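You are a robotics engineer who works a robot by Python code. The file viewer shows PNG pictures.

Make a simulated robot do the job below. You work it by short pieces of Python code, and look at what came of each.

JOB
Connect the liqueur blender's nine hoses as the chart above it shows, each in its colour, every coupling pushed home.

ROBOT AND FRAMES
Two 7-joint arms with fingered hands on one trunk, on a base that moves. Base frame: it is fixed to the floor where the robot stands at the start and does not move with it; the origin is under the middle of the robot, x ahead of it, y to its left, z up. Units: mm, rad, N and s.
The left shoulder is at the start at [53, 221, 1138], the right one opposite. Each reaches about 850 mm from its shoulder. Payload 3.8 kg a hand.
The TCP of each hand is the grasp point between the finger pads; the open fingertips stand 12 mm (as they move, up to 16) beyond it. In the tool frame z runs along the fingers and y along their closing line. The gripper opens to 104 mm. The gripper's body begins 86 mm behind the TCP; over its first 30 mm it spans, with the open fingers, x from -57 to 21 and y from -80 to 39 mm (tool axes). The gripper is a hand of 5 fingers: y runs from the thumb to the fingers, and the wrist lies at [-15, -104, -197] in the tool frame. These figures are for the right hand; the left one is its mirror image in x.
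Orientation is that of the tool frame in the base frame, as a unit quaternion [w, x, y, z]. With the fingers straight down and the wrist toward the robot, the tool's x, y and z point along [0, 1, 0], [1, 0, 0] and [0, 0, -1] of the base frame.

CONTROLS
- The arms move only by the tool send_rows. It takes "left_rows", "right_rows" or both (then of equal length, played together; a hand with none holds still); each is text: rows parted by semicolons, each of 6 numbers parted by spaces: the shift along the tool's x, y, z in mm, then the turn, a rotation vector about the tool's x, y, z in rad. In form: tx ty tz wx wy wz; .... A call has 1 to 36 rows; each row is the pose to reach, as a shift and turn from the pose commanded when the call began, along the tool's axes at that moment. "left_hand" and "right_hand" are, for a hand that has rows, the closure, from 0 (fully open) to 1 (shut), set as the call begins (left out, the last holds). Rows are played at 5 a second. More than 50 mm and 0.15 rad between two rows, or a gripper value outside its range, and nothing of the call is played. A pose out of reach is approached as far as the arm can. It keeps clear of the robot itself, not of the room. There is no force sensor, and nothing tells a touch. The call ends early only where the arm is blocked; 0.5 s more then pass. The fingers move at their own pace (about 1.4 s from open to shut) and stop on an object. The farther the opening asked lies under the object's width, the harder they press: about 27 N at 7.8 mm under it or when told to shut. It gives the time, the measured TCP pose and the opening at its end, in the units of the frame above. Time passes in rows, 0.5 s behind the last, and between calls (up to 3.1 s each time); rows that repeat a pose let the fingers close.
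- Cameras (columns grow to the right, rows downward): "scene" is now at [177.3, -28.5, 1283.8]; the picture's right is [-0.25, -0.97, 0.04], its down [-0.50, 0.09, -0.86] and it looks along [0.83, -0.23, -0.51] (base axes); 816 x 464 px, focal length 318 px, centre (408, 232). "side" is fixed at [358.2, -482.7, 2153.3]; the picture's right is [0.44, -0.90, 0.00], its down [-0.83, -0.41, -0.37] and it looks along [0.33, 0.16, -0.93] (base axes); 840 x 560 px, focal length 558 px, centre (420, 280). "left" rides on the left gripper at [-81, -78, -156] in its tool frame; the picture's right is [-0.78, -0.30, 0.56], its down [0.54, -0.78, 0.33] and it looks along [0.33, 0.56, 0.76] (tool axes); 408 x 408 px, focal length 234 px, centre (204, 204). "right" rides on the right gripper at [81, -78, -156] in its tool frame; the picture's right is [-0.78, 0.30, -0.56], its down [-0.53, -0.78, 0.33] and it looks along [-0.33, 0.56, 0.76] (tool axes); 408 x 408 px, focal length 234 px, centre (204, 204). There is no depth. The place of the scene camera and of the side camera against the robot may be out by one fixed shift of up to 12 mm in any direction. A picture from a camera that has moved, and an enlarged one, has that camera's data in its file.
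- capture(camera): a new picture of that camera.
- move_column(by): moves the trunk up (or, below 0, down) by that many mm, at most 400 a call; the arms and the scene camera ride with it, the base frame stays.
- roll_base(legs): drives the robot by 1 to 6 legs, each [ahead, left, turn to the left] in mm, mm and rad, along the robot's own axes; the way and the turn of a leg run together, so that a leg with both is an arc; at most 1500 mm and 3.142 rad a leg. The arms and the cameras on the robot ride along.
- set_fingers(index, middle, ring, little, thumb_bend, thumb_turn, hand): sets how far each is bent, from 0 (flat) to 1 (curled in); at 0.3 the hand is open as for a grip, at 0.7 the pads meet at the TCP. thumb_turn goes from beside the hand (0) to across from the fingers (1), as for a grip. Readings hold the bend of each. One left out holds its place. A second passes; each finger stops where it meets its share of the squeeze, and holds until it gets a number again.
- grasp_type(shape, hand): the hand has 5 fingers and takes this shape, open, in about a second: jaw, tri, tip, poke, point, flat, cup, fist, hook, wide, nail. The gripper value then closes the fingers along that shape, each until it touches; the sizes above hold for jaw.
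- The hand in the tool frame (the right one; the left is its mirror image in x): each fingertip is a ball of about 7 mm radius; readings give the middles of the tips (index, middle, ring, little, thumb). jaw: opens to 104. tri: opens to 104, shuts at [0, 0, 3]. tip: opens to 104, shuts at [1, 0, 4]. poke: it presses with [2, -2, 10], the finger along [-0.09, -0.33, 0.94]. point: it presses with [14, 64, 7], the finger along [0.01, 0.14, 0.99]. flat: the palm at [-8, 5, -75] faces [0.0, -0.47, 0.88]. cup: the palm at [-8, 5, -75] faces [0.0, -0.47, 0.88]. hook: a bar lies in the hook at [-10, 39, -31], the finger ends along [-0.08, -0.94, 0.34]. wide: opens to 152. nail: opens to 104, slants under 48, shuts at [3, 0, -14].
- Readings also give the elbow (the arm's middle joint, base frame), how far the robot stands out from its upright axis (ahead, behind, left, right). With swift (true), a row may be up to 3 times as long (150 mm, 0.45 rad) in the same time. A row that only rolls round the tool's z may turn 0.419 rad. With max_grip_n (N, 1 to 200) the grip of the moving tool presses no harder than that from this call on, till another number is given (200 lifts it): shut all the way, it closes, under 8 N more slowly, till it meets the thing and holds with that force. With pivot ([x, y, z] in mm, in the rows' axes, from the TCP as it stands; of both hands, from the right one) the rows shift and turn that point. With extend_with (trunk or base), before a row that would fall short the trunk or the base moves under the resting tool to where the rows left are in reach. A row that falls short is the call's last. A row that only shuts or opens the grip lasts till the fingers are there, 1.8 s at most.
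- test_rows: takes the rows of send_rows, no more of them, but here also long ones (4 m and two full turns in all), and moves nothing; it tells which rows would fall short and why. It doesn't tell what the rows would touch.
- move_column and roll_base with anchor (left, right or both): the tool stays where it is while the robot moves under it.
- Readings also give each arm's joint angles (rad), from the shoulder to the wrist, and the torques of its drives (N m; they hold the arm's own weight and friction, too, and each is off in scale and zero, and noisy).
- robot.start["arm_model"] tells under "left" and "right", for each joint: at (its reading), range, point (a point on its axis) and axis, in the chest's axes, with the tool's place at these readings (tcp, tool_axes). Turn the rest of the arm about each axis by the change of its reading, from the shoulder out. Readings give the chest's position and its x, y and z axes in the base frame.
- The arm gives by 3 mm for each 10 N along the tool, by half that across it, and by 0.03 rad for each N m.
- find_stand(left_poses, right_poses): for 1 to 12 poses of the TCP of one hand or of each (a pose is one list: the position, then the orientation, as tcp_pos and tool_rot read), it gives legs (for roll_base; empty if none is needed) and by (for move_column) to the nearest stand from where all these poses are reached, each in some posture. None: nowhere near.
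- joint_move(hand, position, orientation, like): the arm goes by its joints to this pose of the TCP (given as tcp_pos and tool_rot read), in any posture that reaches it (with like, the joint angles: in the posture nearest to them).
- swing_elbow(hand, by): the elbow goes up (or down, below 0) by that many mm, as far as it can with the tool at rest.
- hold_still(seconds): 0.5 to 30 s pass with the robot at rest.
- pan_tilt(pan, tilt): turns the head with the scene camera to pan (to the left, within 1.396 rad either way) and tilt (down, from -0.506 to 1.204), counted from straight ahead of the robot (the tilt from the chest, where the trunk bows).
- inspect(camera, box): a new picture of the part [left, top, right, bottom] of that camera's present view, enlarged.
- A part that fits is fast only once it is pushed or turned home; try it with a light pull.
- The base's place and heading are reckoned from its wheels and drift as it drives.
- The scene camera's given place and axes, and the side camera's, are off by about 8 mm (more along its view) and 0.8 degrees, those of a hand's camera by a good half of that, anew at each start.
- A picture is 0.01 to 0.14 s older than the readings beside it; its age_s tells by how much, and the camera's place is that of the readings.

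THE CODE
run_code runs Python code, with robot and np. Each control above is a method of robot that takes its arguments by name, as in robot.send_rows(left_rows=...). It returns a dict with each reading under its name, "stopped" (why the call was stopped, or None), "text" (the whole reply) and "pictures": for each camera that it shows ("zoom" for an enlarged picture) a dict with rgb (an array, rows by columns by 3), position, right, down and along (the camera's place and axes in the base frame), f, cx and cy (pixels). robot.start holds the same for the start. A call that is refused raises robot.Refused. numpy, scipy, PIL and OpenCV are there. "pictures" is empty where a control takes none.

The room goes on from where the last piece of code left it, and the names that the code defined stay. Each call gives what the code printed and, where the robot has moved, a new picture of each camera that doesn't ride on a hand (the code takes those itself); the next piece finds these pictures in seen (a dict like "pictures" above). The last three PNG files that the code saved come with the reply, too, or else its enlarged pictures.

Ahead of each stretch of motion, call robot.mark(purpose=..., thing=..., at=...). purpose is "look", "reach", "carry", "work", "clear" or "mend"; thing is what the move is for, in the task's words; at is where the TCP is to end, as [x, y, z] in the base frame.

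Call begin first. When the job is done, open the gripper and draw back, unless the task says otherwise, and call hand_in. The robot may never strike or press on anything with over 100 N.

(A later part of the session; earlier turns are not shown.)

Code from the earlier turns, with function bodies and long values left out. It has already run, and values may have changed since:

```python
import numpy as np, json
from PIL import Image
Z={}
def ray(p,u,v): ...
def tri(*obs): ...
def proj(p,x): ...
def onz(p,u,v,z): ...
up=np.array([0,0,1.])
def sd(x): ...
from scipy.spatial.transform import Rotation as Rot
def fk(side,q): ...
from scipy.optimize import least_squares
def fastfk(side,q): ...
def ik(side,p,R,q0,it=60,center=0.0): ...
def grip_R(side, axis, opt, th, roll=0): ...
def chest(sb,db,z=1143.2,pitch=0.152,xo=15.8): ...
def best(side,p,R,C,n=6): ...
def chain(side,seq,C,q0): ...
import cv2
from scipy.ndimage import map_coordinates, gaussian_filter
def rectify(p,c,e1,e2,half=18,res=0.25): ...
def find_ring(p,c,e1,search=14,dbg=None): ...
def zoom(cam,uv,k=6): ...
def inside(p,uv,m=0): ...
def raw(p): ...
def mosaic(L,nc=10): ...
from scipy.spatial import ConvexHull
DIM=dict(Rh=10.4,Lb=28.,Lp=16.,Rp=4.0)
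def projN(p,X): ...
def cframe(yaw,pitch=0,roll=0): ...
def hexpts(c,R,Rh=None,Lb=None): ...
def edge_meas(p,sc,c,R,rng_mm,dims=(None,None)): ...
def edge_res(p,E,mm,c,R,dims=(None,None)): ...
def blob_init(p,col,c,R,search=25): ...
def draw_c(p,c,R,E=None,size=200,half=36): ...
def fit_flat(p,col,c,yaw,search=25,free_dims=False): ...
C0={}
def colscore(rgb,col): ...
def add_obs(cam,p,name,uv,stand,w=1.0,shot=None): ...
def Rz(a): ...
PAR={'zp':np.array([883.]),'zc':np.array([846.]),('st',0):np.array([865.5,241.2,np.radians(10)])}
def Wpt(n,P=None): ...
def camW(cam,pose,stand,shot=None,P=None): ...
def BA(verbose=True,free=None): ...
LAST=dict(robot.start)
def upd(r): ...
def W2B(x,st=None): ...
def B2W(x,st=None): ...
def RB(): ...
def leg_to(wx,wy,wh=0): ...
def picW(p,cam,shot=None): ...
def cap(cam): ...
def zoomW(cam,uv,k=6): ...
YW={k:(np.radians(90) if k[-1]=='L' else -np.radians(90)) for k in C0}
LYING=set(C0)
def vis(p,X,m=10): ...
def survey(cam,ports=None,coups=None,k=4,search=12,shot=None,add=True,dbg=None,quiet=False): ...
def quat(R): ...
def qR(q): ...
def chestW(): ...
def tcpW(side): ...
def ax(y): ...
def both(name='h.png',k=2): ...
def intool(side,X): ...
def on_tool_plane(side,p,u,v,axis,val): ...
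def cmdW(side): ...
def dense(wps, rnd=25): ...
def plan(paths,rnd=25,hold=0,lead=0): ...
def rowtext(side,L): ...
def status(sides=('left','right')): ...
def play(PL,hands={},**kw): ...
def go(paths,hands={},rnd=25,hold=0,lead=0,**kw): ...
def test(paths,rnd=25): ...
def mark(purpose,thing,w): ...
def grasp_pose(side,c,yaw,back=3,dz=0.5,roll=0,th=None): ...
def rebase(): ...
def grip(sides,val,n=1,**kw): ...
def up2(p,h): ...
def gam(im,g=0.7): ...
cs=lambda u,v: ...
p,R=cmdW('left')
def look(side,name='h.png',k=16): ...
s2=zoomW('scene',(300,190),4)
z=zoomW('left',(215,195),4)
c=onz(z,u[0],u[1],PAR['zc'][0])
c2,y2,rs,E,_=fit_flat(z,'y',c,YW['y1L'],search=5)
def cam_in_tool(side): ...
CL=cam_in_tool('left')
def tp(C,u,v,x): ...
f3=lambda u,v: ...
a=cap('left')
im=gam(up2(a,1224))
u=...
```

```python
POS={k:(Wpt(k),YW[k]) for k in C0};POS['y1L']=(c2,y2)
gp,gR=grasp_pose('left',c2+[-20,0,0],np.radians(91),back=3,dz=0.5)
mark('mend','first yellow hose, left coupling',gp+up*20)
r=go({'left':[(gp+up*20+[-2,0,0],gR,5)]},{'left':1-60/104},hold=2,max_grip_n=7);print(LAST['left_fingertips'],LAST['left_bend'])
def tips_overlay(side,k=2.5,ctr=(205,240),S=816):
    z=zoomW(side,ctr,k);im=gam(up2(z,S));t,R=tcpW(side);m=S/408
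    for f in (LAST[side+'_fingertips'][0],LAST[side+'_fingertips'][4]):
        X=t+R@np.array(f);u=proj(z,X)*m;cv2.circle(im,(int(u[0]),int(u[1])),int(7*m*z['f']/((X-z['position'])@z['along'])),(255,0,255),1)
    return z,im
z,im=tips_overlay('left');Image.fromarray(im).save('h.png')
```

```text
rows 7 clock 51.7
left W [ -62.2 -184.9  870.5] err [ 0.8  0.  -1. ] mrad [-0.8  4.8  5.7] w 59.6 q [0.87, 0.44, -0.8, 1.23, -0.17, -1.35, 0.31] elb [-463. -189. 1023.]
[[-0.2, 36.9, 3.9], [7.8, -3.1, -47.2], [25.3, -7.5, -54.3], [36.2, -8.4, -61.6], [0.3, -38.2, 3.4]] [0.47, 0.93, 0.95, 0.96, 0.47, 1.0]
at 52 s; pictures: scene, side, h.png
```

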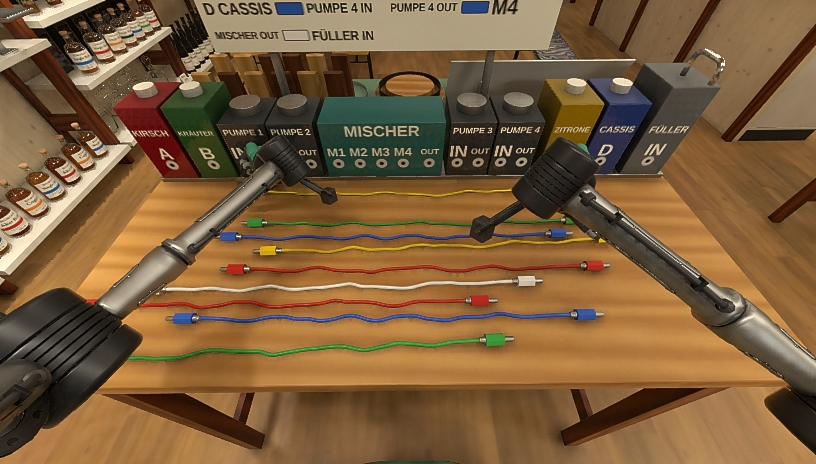

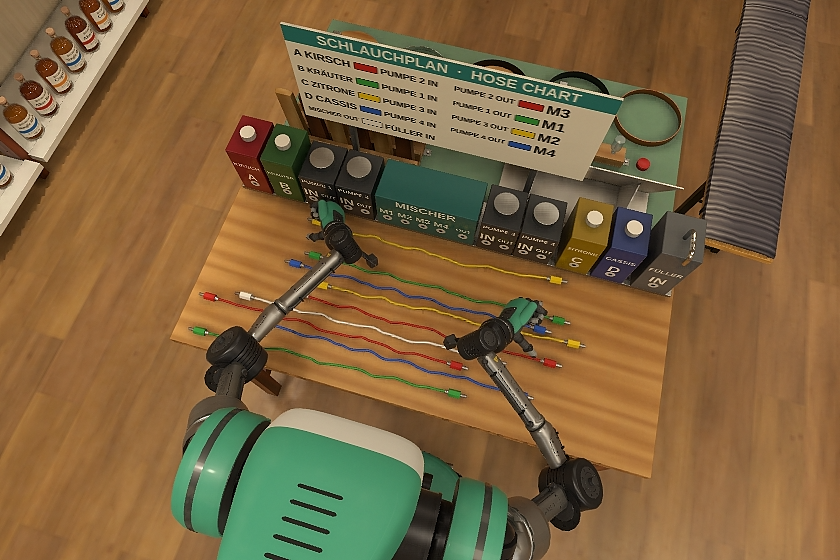

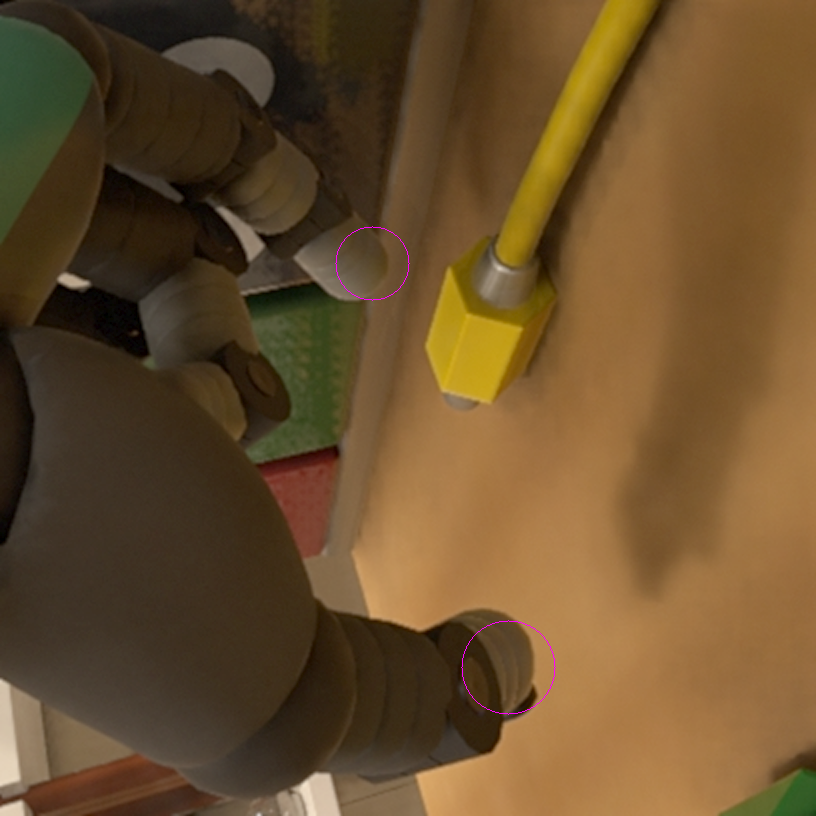

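```python
p,R=cmdW('left');tgt=np.array([-60.0,p[1],848.3])
mark('mend','first yellow hose, left coupling',tgt)
r=go({'left':[(np.array([-60.0,p[1],p[2]-6]),R,6),(tgt,R,6)]},rnd=3);print(LAST['left_fingertips'],LAST['left_joint torques'])
z,im=tips_overlay('left');Image.fromarray(im).save('h.png')
```

```text
rows 5 clock 53.4
left W [ -58.8 -184.6  849.6] err [1.2 0.4 1.3] mrad [-1.1  1.1  7.1] w 59.7 q [0.86, 0.42, -0.81, 1.16, -0.2, -1.3, 0.34] elb [-465. -195. 1019.]
[[1.4, 36.9, 3.6], [7.8, -3.1, -47.2], [25.3, -7.5, -54.3], [36.2, -8.4, -61.6], [1.7, -38.3, 2.9]] [10.19, 1.08, 5.65, 3.34, -0.46, -0.06, 0.06]
at 54 s; pictures: scene, side, h.png
```

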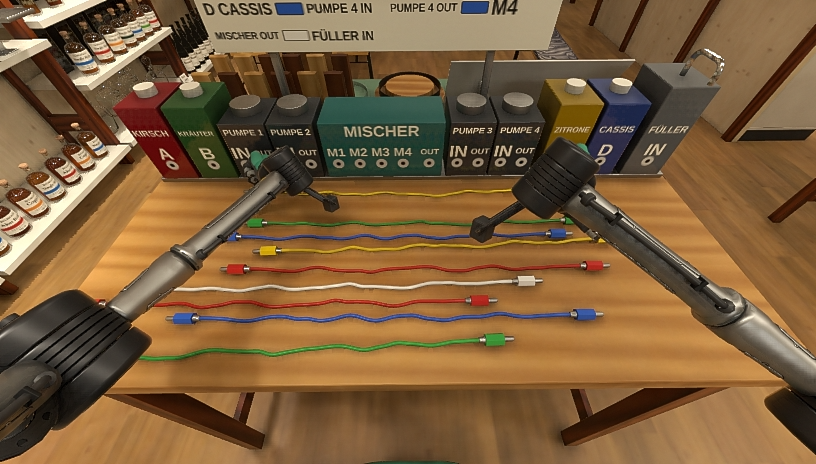

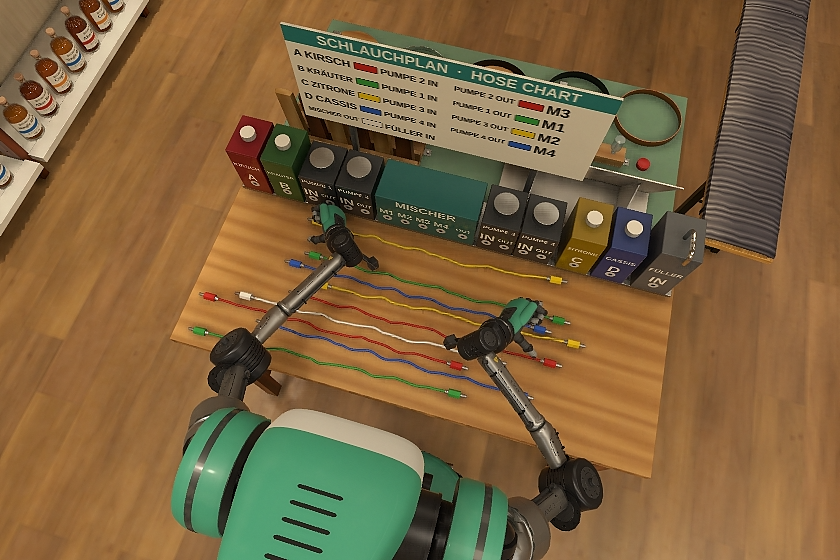

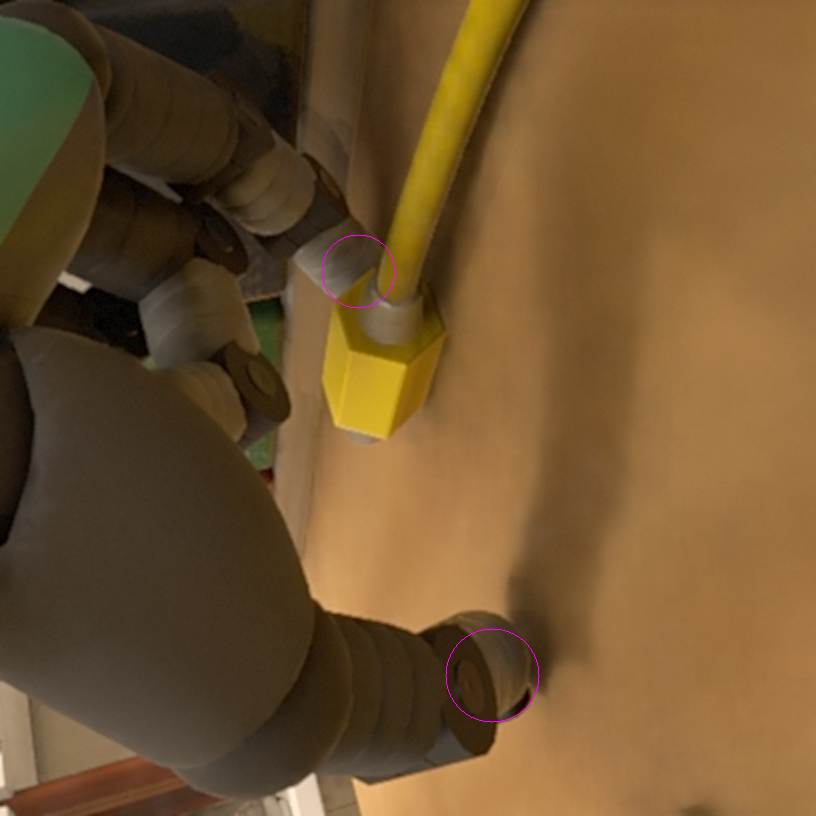

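```python
r=grip(['left'],1.0,max_grip_n=7);print(LAST['left_fingertips'],LAST['left_bend'],LAST['left_joint torques'])
z,s1=look('left')
```

```text
rows 1 clock 56.2
left W [ -58.3 -184.3  850.1] err [1.7 0.7 1.8] mrad [ 1.8 -2.6  1. ] w 34.6 q [0.86, 0.42, -0.81, 1.16, -0.2, -1.3, 0.34] elb [-465. -195. 1019.]
[[0.4, 20.5, 2.9], [7.9, -3.2, -53.2], [23.4, -5.3, -60.3], [35.5, -6.9, -66.1], [0.0, -19.7, 1.6]] [0.6, 0.97, 0.99, 1.0, 0.58, 1.0] [10.21, 1.76, 5.66, 2.48, -0.25, 0.13, -0.01]
at 57 s; pictures: scene, side, h.png
```

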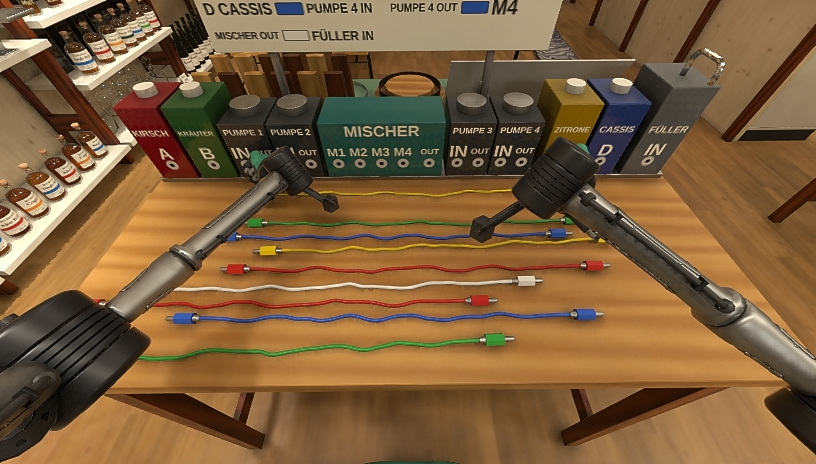

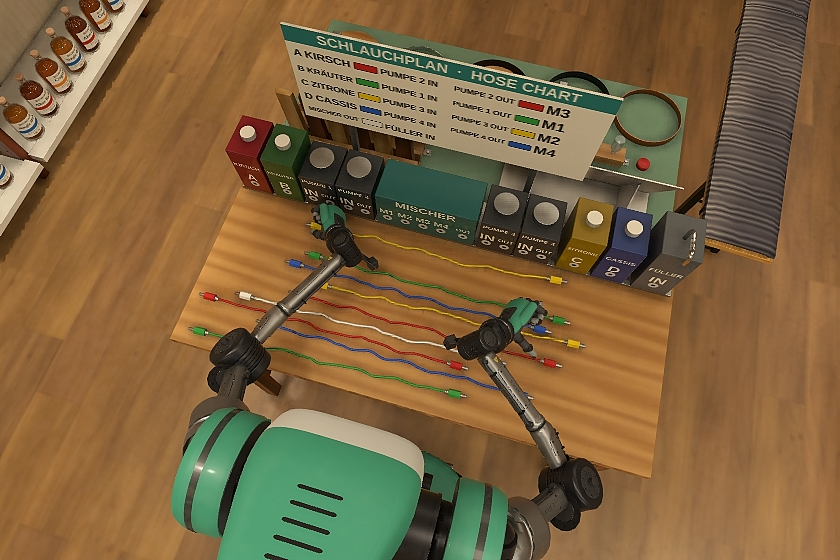

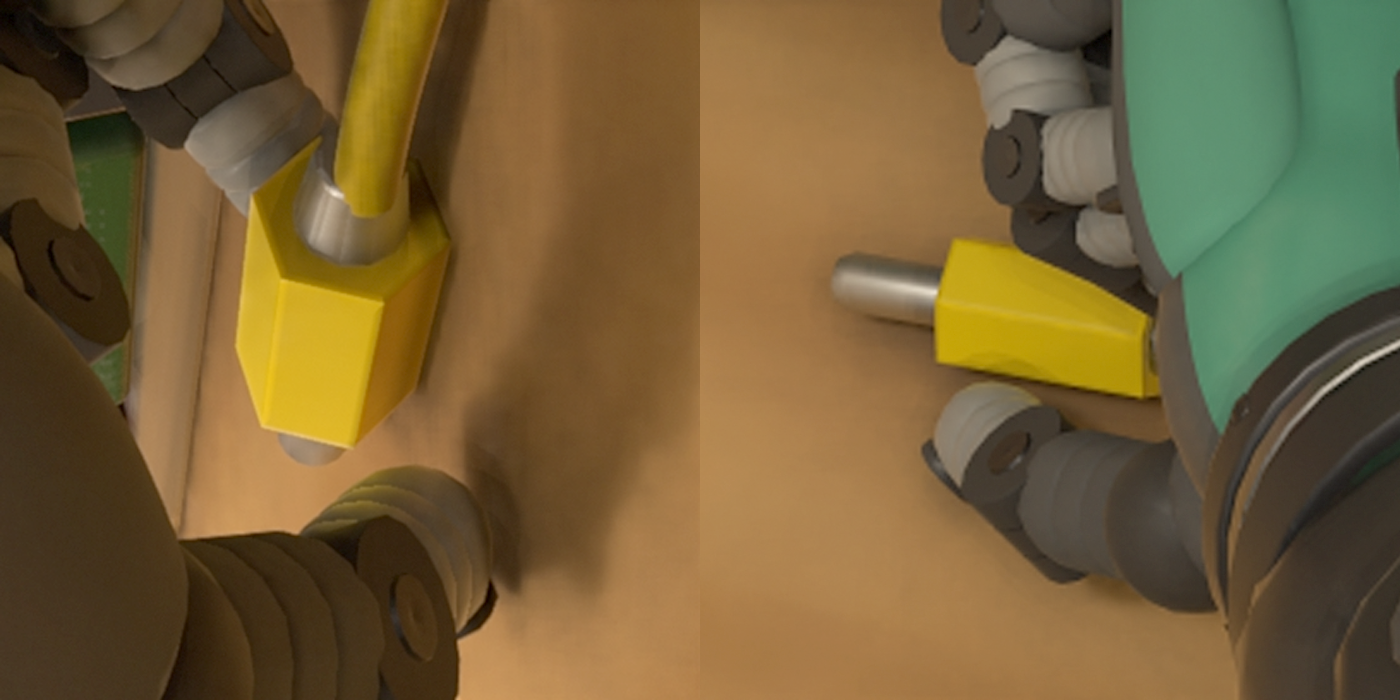

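```python
z,s1=look('left')
r=robot.test_rows(left_rows='0 0 0 0 0 0');print(r['text'])
for p in(s1,z):
    c3,y3,rs,E,_=fit_flat(p,'y',np.array([-52,-185,PAR['zc'][0]]),np.radians(95),search=12);print(c3,np.degrees(y3),rs)
print(tcpW('left')[0])
```

```text
every row is in reach
left fingertips at the last pose, as now bent (base frame): [[860.0, 48.0, 846.0], [851.0, 6.0, 894.0], [847.0, 11.0, 911.0], [845.0, 16.0, 923.0], [832.0, 42.0, 847.0]]
[ -55.8 -183.6  850. ] 95.45459666598789 0.12304937712136953
[ -50.9 -180.4  850. ] 94.78638740115365 0.0829448467939605
[ -58.3 -184.3  850.1]
at 60 s; pictures: scene, side, h.png
```

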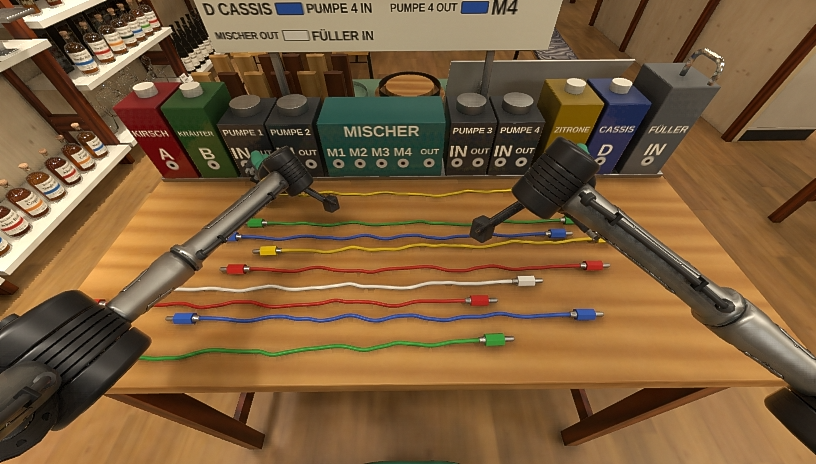

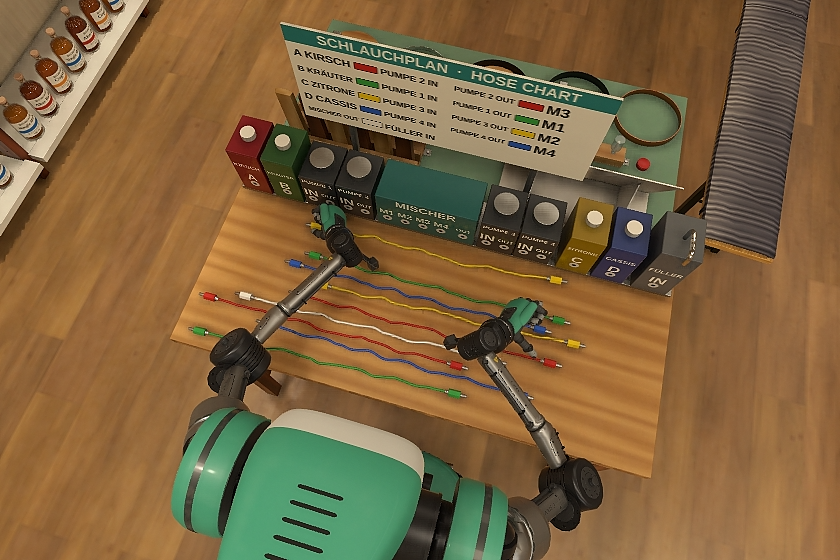

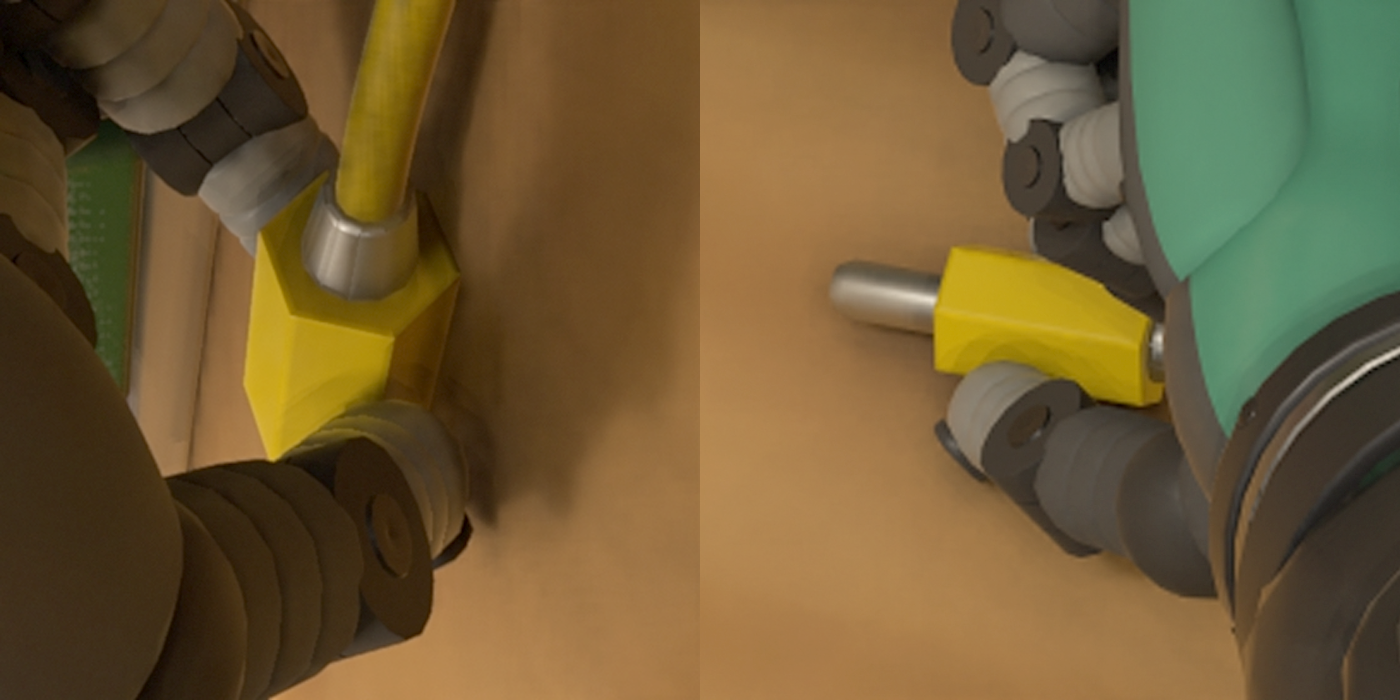

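```python
s2=zoomW('side',proj(cap('side'),tcpW('left')[0]+[10,0,25]),14);Image.fromarray(gam(s2['rgb'])).save('s.png')
cs=lambda u,v:(140+(u-700)*560/700,v*560/700)
for x in(40,44,48):
    X=on_tool_plane('left',s1,*cs(980,35),0,x);print(x,intool('left',X),X,'forward of hex front',(X-[-55.8,-183.6,850])@ax(np.radians(95.4))-14)
p,R=cmdW('left');mark('carry','first yellow hose, left coupling',p+[-15,0,30])
r=go({'left':[(p+[0,0,10],R,6),(p+[-15,0,30],R,12)]},rnd=4);print(LAST['left_fingertips'],LAST['left_bend'])
z,s1=look('left')
```

```text
40 [ 40.   19.2 -25.5] [ -39.4 -175.9  896.9] forward of hex front -7.861141844320368
44 [ 44.   15.4 -32.9] [ -43.1 -178.7  904.8] forward of hex front -10.306193030945543
48 [ 48.   11.6 -40.2] [ -46.8 -181.5  912.7] forward of hex front -12.751244217570605
rows 6 clock 63.3
left W [ -76.1 -184.3  877.6] err [-1.1  0.6 -0.7] mrad [0.8 1.4 2.7] w 18.5 q [0.83, 0.48, -0.78, 1.32, -0.17, -1.4, 0.3] elb [-473. -178. 1019.]
[[-0.2, 15.6, 4.0], [7.9, -2.9, -55.4], [25.1, -6.3, -61.9], [36.1, -7.3, -66.8], [-0.2, -14.8, 2.7]] [0.63, 0.98, 0.99, 1.0, 0.64, 1.0]
at 64 s; pictures: scene, side, s.png, h.png
```

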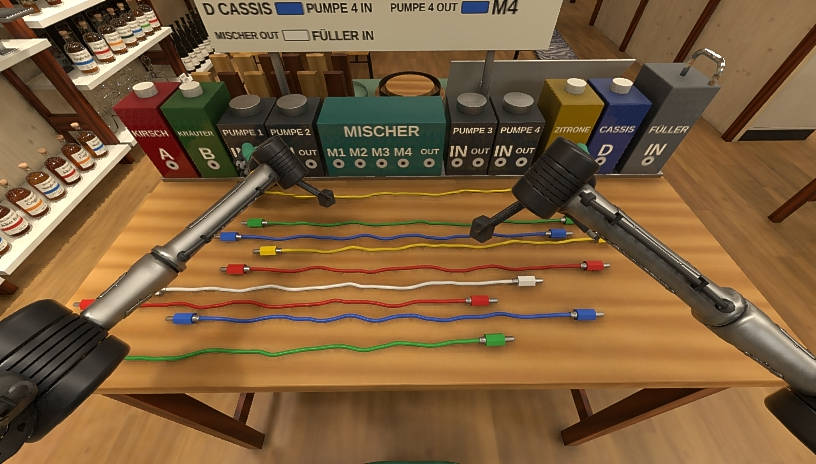

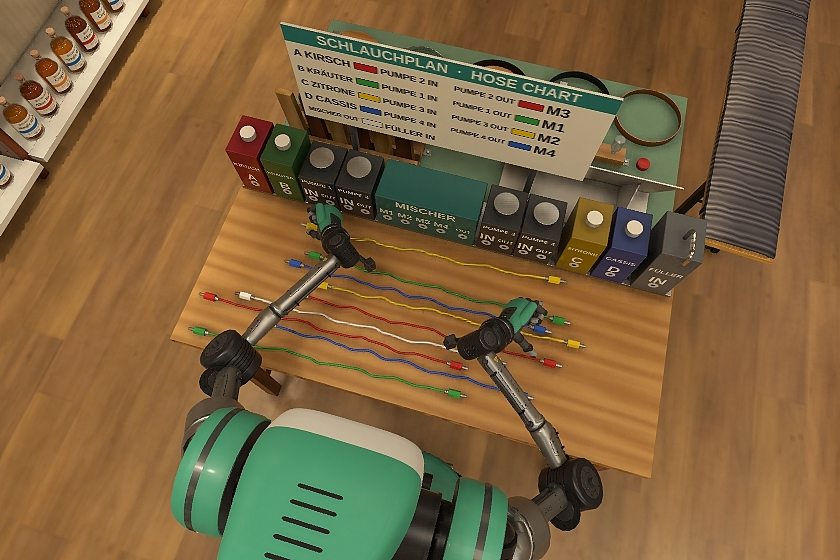

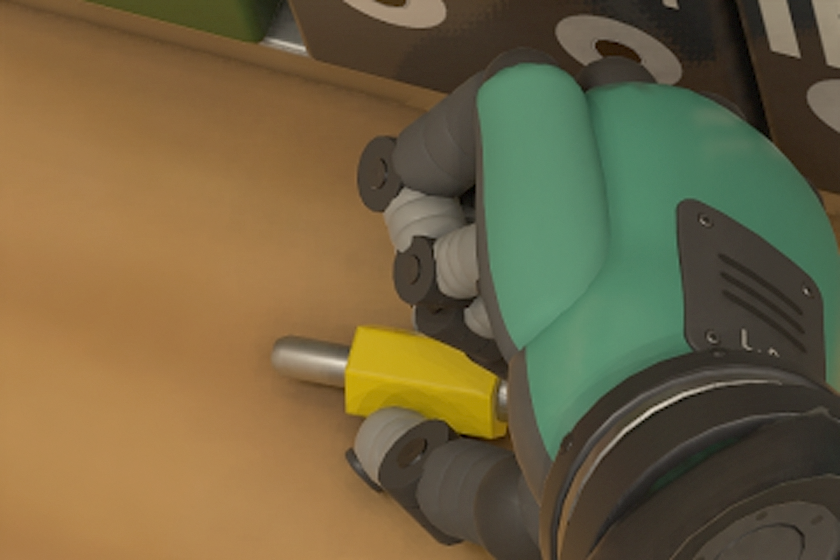

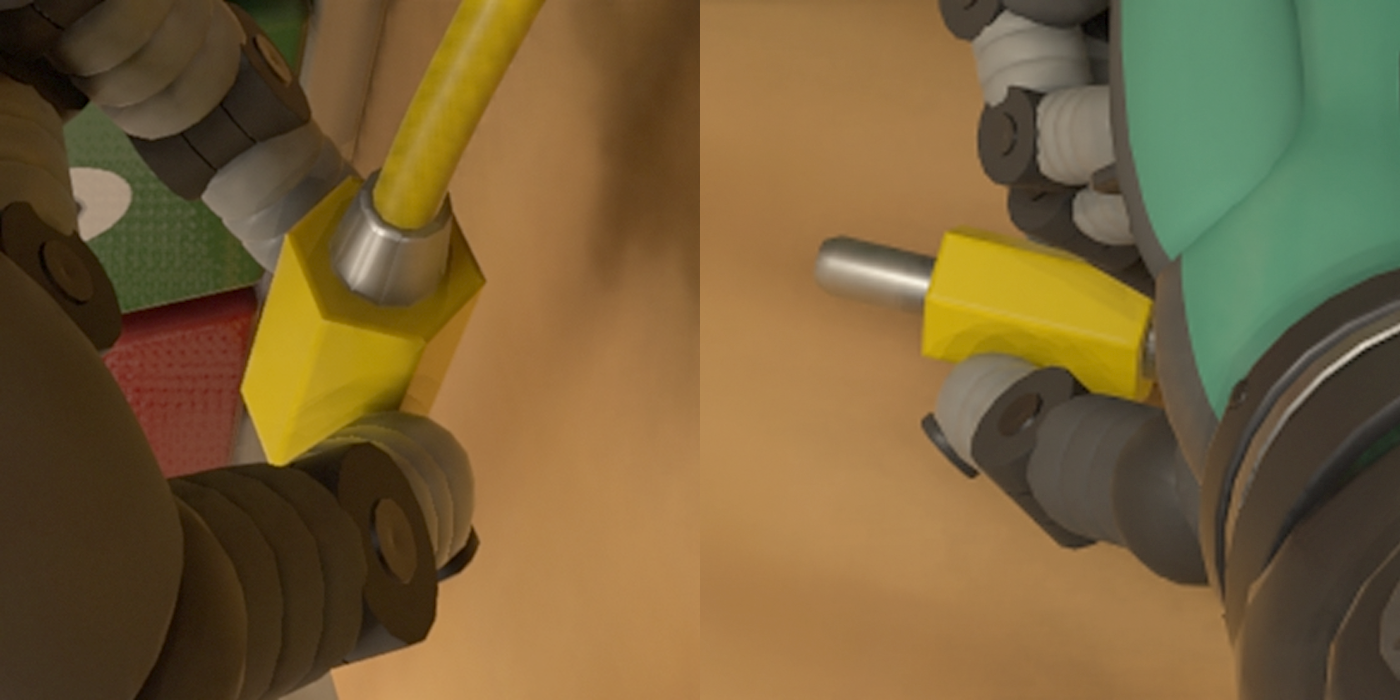

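```python
DIM.update(Rh=9.24,Lb=27.9)
def model_edges(c,R,cam_o):
    V=hexpts(c,R);a=np.arange(6)*np.pi/3+np.pi/6;Ns=np.stack([0*a,np.cos(a),np.sin(a)],1)@R.T
    def fac(n,pt): v=cam_o-pt;return n@v/np.linalg.norm(v)
    fs=[fac(Ns[i],V[i]) for i in range(6)];ff=fac(R[:,0],V[0]);fr=fac(-R[:,0],V[6]);out=[]
    for i in range(6):
        for (a_,b_),f1,f2 in (((i,i+6),fs[i-1],fs[i]),((i,(i+1)%6),fs[i],ff),((i+6,(i+1)%6+6),fs[i],fr)):
            if max(f1,f2)<=0: continue
            if min(f1,f2)<=0: out.append((a_,b_,'sil'))
            elif min(f1,f2)>0.12: out.append((a_,b_,'in'))
    return out
def pin_outline(p,c,R):
    a=np.linspace(0,2*np.pi,24,endpoint=False);x0=DIM['Lb']/2;x1=x0+DIM['Lp']
    L=np.array([[x,r*np.cos(t),r*np.sin(t)] for x,r in((x0,4),(x1-2.6,4),(x1-1,3.3),(x1,2.0)) for t in a]);return L
PINL=pin_outline(None,None,None)
def prep(p,col):
    f=p['rgb'].astype('f4');sm=cv2.GaussianBlur(f,(0,0),1.0)
    return dict(p=p,sc=gaussian_filter(colscore(p['rgb'],col),0.8),lg=np.log(sm+8),col=col)
def pts_of(c,R): return np.vstack([hexpts(c,R),c+PINL@R.T])
def meas6(I,c,R,rng_mm,pin):
    p=I['p'];uv=projN(p,pts_of(c,R));mm=p['f']/((c-p['position'])@p['along']);cen=uv[:12].mean(0);out=[]
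    ed=model_edges(c,R,p['position']);hull=cv2.convexHull(uv[:12].astype('f4'))
    if pin:
        h=ConvexHull(uv[12:]).vertices+12;ed+=[(i,j,'pin') for i,j in zip(h,np.roll(h,-1))];pc=uv[12:].mean(0)
    S=lambda im,P:map_coordinates(im,[P[:,1]-.5,P[:,0]-.5],order=1)
    for i,j,kind in ed:
        e=uv[j]-uv[i];L=np.linalg.norm(e)
        if L<(0.5 if kind=='pin' else 2)*mm: continue
        n=np.array([e[1],-e[0]])/L
        if n@(uv[i]-(pc if kind=='pin' else cen))<0:n=-n
        k=max(1,int(L/mm/0.8))
        for t in (np.arange(k)+0.5)/k:
            q=uv[i]+t*e;rg=rng_mm*mm;r=np.arange(-rg,rg,0.3);P=q+r[:,None]*n
            if not(inside(p,P[0],6) and inside(p,P[-1],6)):continue
            if kind=='sil':
                d=-np.gradient(S(I['sc'],P))/0.3;thr=0.06
            else:
                if kind=='pin' and cv2.pointPolygonTest(hull,(float(q[0]),float(q[1])),True)>-1.0*mm: continue
                pr=np.stack([S(I['lg'][...,ch],P) for ch in range(3)],1)
                if kind=='in':
                    if S(I['sc'],P).min()<0.5: continue
                    d=np.abs(np.gradient(pr.max(1)))/0.3;thr=0.008
                else:
                    d=np.linalg.norm(np.gradient(pr-0.6*pr.mean(1,keepdims=True),axis=0),axis=1)/0.3;thr=0.03
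            m=d.argmax()
            if d[m]<thr or m<1 or m>len(r)-2: continue
            w=np.clip(d-0.6*d[m],0,None)*(np.abs(r-r[m])<2.5+0.2*mm)
            out.append((i,j,q+n*(w*r).sum()/w.sum(),n,kind))
    return out,mm
def res6(p,E,mm,c,R):
    if not E: return np.zeros(0)
    uv=projN(p,pts_of(c,R));I=np.array([o[0] for o in E]);J=np.array([o[1] for o in E]);Q=np.array([o[2] for o in E]);N=np.array([o[3] for o in E])
    e=uv[J]-uv[I];n=np.stack([e[:,1],-e[:,0]],1);n/=np.linalg.norm(n,axis=1)[:,None];n*=np.sign((n*N).sum(1))[:,None]
    return ((Q-uv[I])*n).sum(1)/mm
def fit6(views,col,x0,slack=None,pins=None,rngs=(2.5,1.8,1.2,0.8,0.6),prior=None):
    # views[0] fixes the place; each further view may be shifted across its line of sight by about slack mm
    Is=[prep(p,col) for p in views];nv=len(views);slack=slack or [1.0]*nv;pins=pins or [False]+[True]*(nv-1)
    x=np.r_[x0,np.zeros(2*nv-2)];x0=np.array(x0,float)
    def cc(x,k): return x[:3] if k==0 else x[:3]+views[k]['right']*x[4+2*k]+views[k]['down']*x[5+2*k]
    for rg in rngs:
        M=[meas6(Is[k],cc(x,k),cframe(*x[3:6]),rg,pins[k]) for k in range(nv)]
        def f(x):
            R=cframe(*x[3:6]);r=[]
            for k in range(nv):
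                e=res6(views[k],M[k][0],M[k][1],cc(x,k),R)/(0.1*rg+0.08);r.append(0.45*np.sign(e)*np.sqrt(2*np.log1p(e*e)))
                if k: r.append(x[4+2*k:6+2*k]/slack[k])
            r.append((x[:6]-x0)/(np.array([6,6,6,.3,.3,.6]) if prior is None else prior));return np.concatenate(r)
        s=least_squares(f,x,x_scale=np.r_[1,1,1,.05,.05,.1,np.ones(2*nv-2)]);x=s.x
    R=cframe(*x[3:6]);sdv=np.sqrt(np.diag(np.linalg.inv(s.jac.T@s.jac)))
    rs=[res6(views[k],M[k][0],M[k][1],cc(x,k),R) for k in range(nv)]
    return dict(x=x[:6],c=x[:3],R=R,sd=sdv[:6],shift=x[6:],good=[int((np.abs(r)<0.3).sum()) for r in rs],ims=[draw6(views[k],cc(x,k),R,M[k][0]) for k in range(nv)])
def draw6(p,c,R,E,size=400):
    half=22 if (c-p['position'])@p['along']<230 else 36
    im=gam(draw_c(p,c,R,None,size=size,half=half));mm=p['f']/((c-p['position'])@p['along']);cen=proj(p,c);k=size/(2*half*mm)
    T=lambda uv:tuple(int(v) for v in np.round(((uv-cen)*k+size/2-.5)*8));uv=projN(p,hexpts(c,R))
    for i,j,kind in model_edges(c,R,p['position']):
        if kind=='in': cv2.line(im,T(uv[i]),T(uv[j]),(255,0,255),1,cv2.LINE_AA,3)
    for o in E: cv2.circle(im,T(o[2]),9,(255,255,255) if o[4]!='in' else (0,0,0),-1,cv2.LINE_AA,3)
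    return im
def multi(views,col,x0,**kw):
    out=[]
    for dp,dr in((0,0),(0.15,0),(0,0.3),(0,-0.3),(0.15,0.3),(0.15,-0.3)):
        try: out.append(fit6(views,col,np.array(x0)+[0,0,0,0,dp,dr],**kw))
        except Exception as ex: print(ex)
    return max(out,key=lambda F:sum(F['good']))
def show(F): print('c',F['c'],'ypr',np.degrees(F['x'][3:]),'sd',F['sd'][:3],np.degrees(F['sd'][3:]),'shift',F['shift'],'good',F['good'])
x0=np.r_[tcpW('left')[0]+[0,0,-1],np.radians(92),0.05,0]
F=multi([z,s1],'y',x0,slack=[0,2]);show(F);print(intool('left',F['c']))
z,s1=look('left')
F2=fit6([z,s1],'y',F['x'],slack=[0,2]);show(F2)
Image.fromarray(np.hstack(F['ims']+F2['ims'])).save('h.png')
```

```text
c [ -72.3 -181.4  877.9] ypr [94.5  5.7 -6.6] sd [0.6 1.1 0.3] [0.3 0.4 0.4] shift [1.2 0.3] good [57, 90]
[2.2 3.9 1.9]
c [ -72.5 -182.   878. ] ypr [94.3  6.4 -6.9] sd [0.6 1.2 0.3] [0.3 0.4 0.4] shift [0.8 0. ] good [57, 88]
at 66 s; pictures: h.png
```

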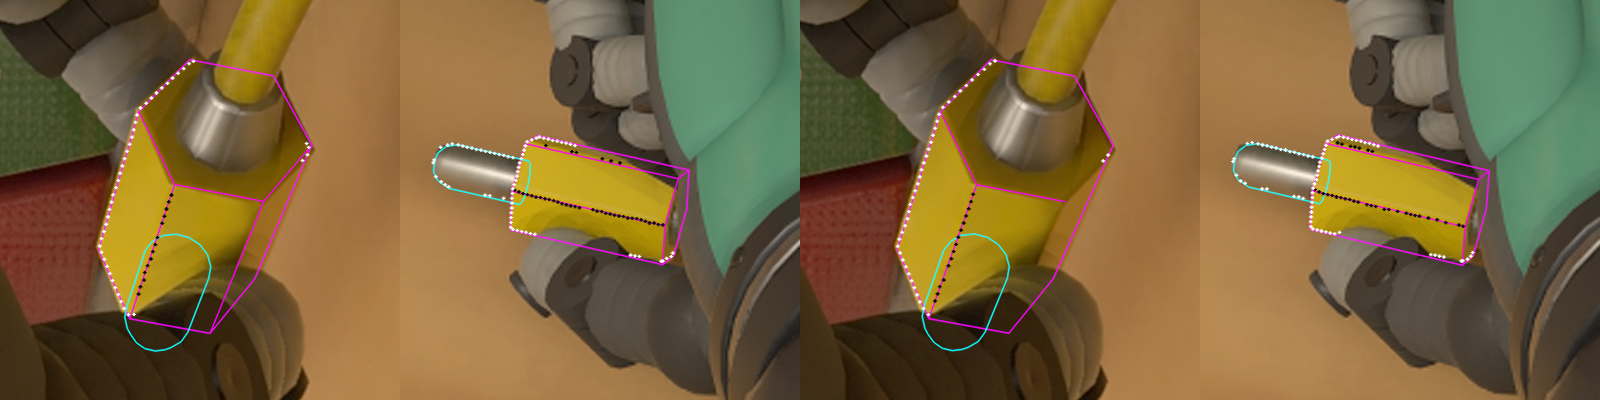

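```python
_colscore=colscore
def colscore(rgb,col):
    if col=='y':
        x=rgb.astype('f4');return np.clip((0.36-(x[...,2]+1.5)/(x[...,1]+2))/0.22,0,1)*np.clip((x[...,1]/(x[...,0]+2)-0.45)/0.15,0,1)*np.clip((x[...,1]-12)/15,0,1)
    return _colscore(rgb,col)
F2=fit6([z,s1],'y',F['x'],slack=[0,2]);show(F2);Image.fromarray(np.hstack(F2['ims'])).save('c.png')
HOLD={}
def set_hold(side,F): t,R=tcpW(side);HOLD[side]=(R.T@(F['c']-t),R.T@F['R'])
def held(side,cmd=False):
    t,R=cmdW(side) if cmd else tcpW(side);c=t+R@HOLD[side][0];Rc=R@HOLD[side][1];e=Rot.from_matrix(Rc).as_euler('ZYX');return np.r_[c,e[0],-e[1],e[2]]
set_hold('left',F2)
def pose_for(side,c,yaw,R0=None):
    # hand pose that puts the held coupling's middle at c with this yaw, by turning about the vertical only
    R0=cmdW(side)[1] if R0 is None else R0;a=R0@HOLD[side][1][:,0];R=Rz(yaw-np.arctan2(a[1],a[0]))@R0;return np.asarray(c,float)-R@HOLD[side][0],R
pt=Wpt('M2')
path={'left':[(*pose_for('left',[-125,-255,905],np.radians(50)),30),(*pose_for('left',[-110,pt[1]+25,900],np.radians(8)),30),(*pose_for('left',pt+[-48,0,-3],0),25)]}
test(path,40)
mark('carry','first yellow hose, left coupling to M2',path['left'][-1][0])
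r=go(path,rnd=40);print(LAST['left_fingertips'],LAST['left_bend'])
z,s1=look('left');a,b=both('b.png')
```

```text
c [ -73.8 -184.8  878.7] ypr [94.2  6.2 -6.5] sd [0.2 0.6 0.1] [0.2 0.2 0.3] shift [-1.4 -1.4] good [109, 102]
91 every row is in reach
left fingertips at the last pose, as now bent (base frame): [[812.0, -30.0, 898.0], [778.0, -55.0, 944.0], [779.0, -47.0, 960.0], [779.0, -44.0, 972.0], [785.0, -16.0, 899.0]]
rows 91 clock 87.0
left W [ -47.1 -406.   888.3] err [0.3 1.4 0.8] mrad [ 1.4  3.8 -1.8] w 18.0 q [1.06, 0.66, -1.15, 1.34, 1.54, -0.54, -1.58] elb [-462. -136. 1074.]
[[0.0, 14.5, 3.3], [7.9, -2.9, -55.4], [25.1, -6.3, -61.9], [36.1, -7.3, -66.8], [0.6, -15.5, 3.0]] [0.64, 0.98, 0.99, 1.0, 0.64, 1.0]
at 88 s; pictures: scene, side, c.png, h.png, b.png
```

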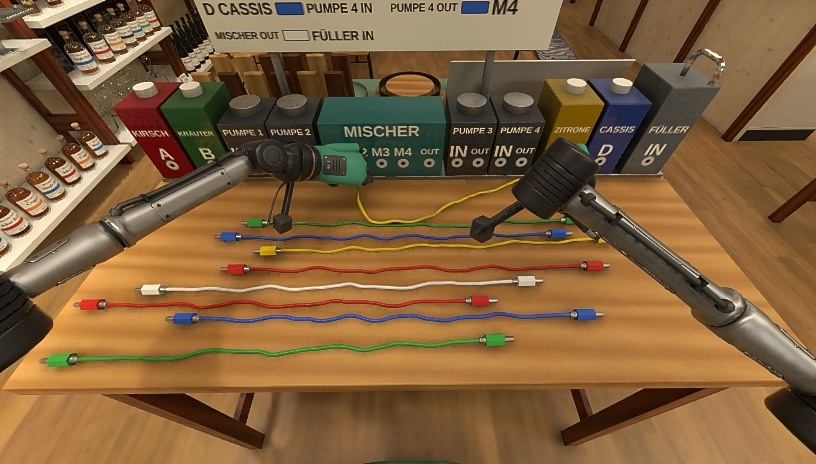

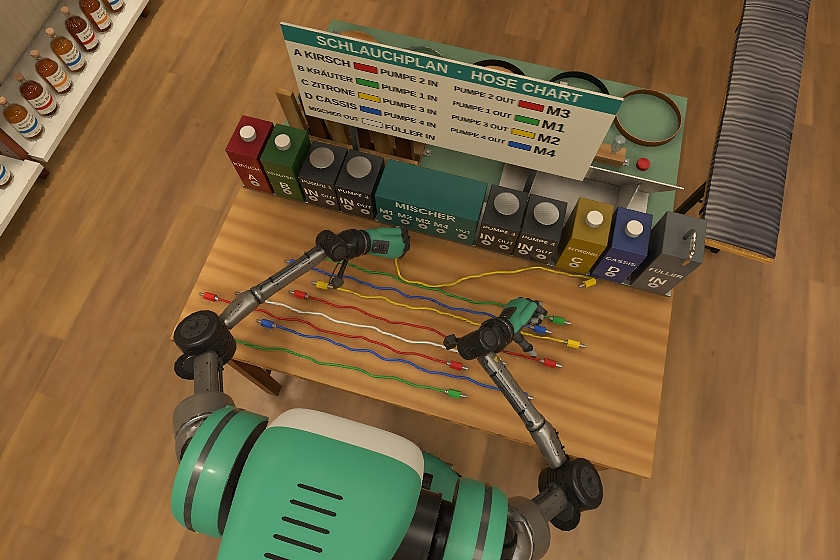

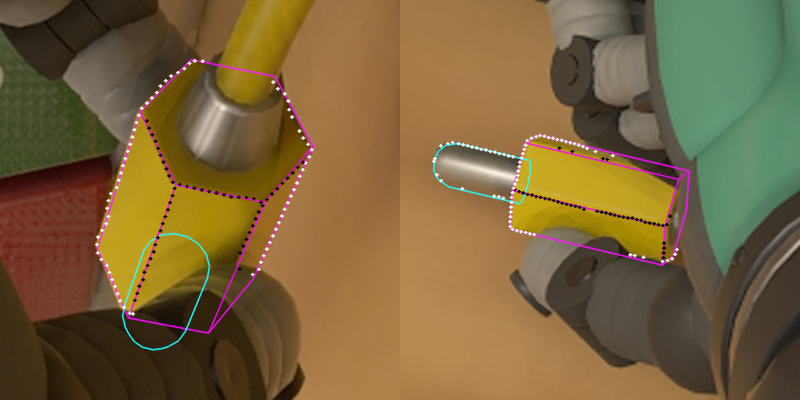

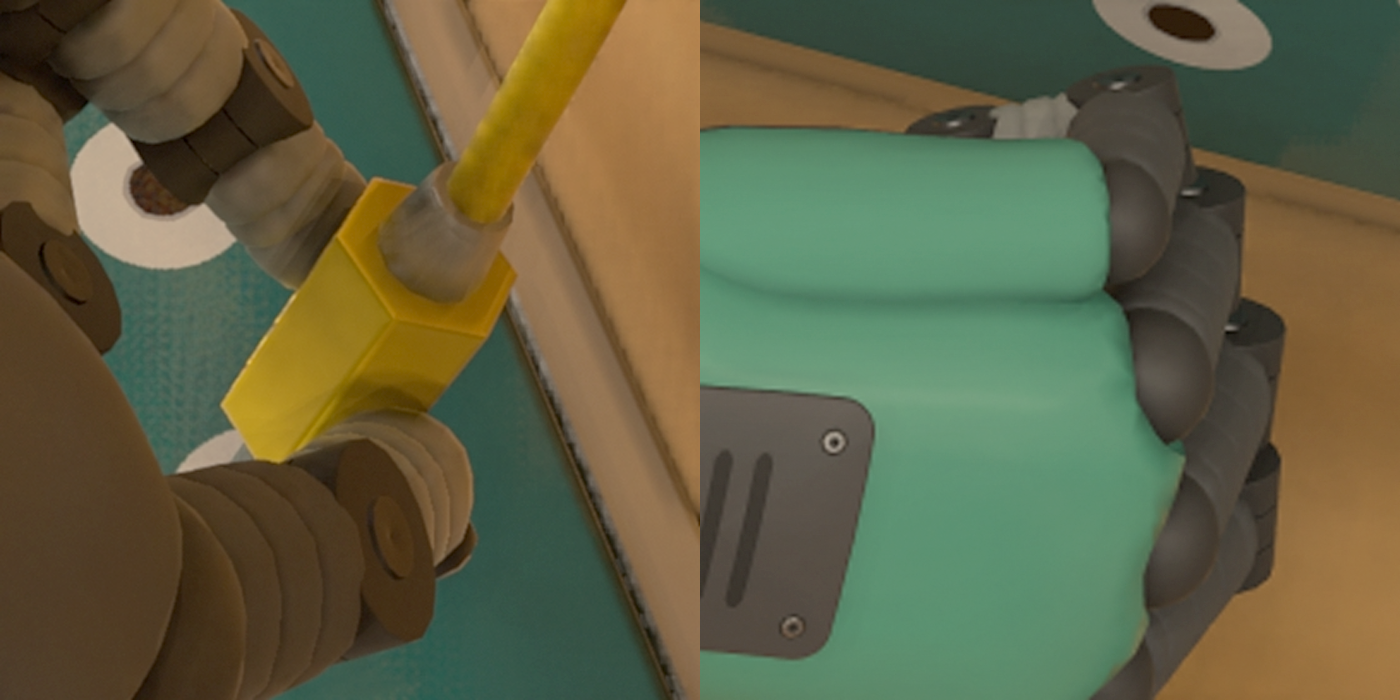

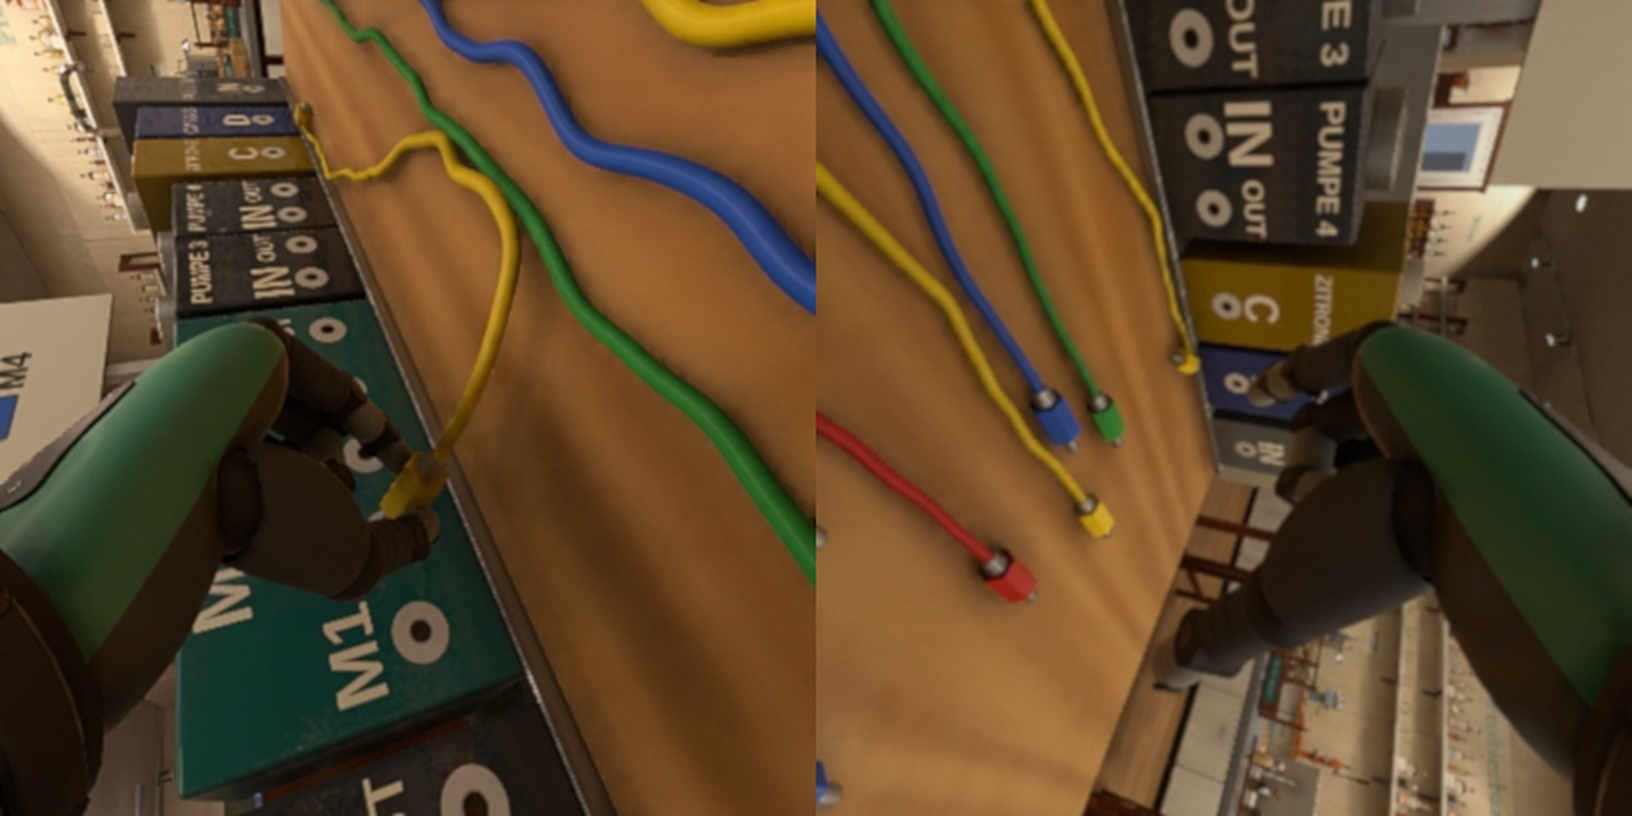

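```python
LYING.discard('y1R');SHOT=4;dbg=[]
survey('left',coups=[],search=6,dbg=dbg)
def fixshot(cam,shot): BA(verbose=0,free=lambda k:k==('sh',(cam,shot)))
SD=BA(verbose=1)
z=picW(z['rawp'],'left',SHOT)
F=multi([z],'y',held('left')+[0,0,0,0,0.12,0]);show(F);print(intool('left',F['c']))
zz=zoomW('side',(580,278),8)
Image.fromarray(np.hstack([cv2.resize(F['ims'][0],(560,560)),zz['rgb']])).save('h.png')
T,P,R=dense([(np.array([-75,-185,878.]),gR)]+path['left'],40);print(T[-1],len(T),T[::150].round(1),P[::150])
```

```text
left {'M1': [2.7, -1.1], 'MO': [5.1, -1.1], '3I': [5.8, -1.2], '3O': [6.3, -1.2], '4I': [6.8, -1.2], '4O': [7.2, -1.3], 'C': [8.2, -1.3]}
('right', 0) 0 27 rms mm 0.35 max 1.00 wR [ 0.   0.1 -0.5  0.3 -0.3  0.1]
('scene', 1) 1 36 rms mm 0.17 max 0.40 b1L [-0.2  0.2 -0.2 -0.5 -0.3  0. ]
('left', 1) 1 16 rms mm 0.16 max 0.45 r1L [-0.  -0.1 -0.1  1.5  0.1 -0.8]
('right', 1) 1 17 rms mm 0.39 max 1.04 wR [-0.2 -0.1  0.5 -0.4 -0.   0.4]
('left', 2) 1 11 rms mm 0.36 max 0.80 r2L [ 0.1 -0.2 -0.6  0.5  0.4 -1.4]
('right', 2) 1 11 rms mm 0.18 max 0.50 y1R [ 0.1 -0.1 -0.  -0.4  0.9 -0.1]
('left', 3) 1 6 rms mm 0.12 max 0.22 y1L [-0.3  0.2  0.3 -0.4 -1.3  1. ]
('left', 4) 1 7 rms mm 0.06 max 0.08 MO [ 0.4 -0.   0.2  0.1  2.4 -0.7]
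zp [892.1] [1.]
zc [850.4] [1.]
('st', 0) [873.5 232.1   9.7] [1.  1.  0.1]
('cam', 'scene') [-3.9 -2.8 -1.2 12.9  3.6  9.9] [0.8 1.  0.7 1.2 1.5 1.2]
('cam', 'side') [ 3.6  4.4 -3.8  3.6  8.   7.4] [2.5 3.2 1.  2.3 1.8 1.7]
('cam', 'left') [ 0.3  0.5 -3.5 -6.  -4.6  1.4] [0.9 0.6 0.5 1.6 1.3 1.3]
('cam', 'right') [-3.9 -2.4  1.7 -5.2  6.7  5.4] [0.9 0.9 0.7 1.8 1.5 1.6]
('st', 1) [872.2 234.2   9.6] [0.8 0.6 0.1]
c [ -42.4 -406.3  886. ] ypr [  0.7  19.6 -18.2] sd [0.7 0.4 0.2] [0.3 0.3 0.5] shift [] good [99]
[0.1 0.5 3.5]
90.45692201843623 1100 [ 0.  12.5 25.  37.5 49.9 62.4 74.9 86.3] [[ -75.  -185.   878. ]
 [ -90.7 -205.7  885.9]
 [-106.3 -226.5  893.8]
 [-121.3 -247.9  901.4]
 [-122.5 -282.8  902.8]
 [-117.2 -324.   901.2]
 [-111.5 -365.2  899.5]
 [ -69.7 -398.4  891.6]]
at 93 s; pictures: h.png
```

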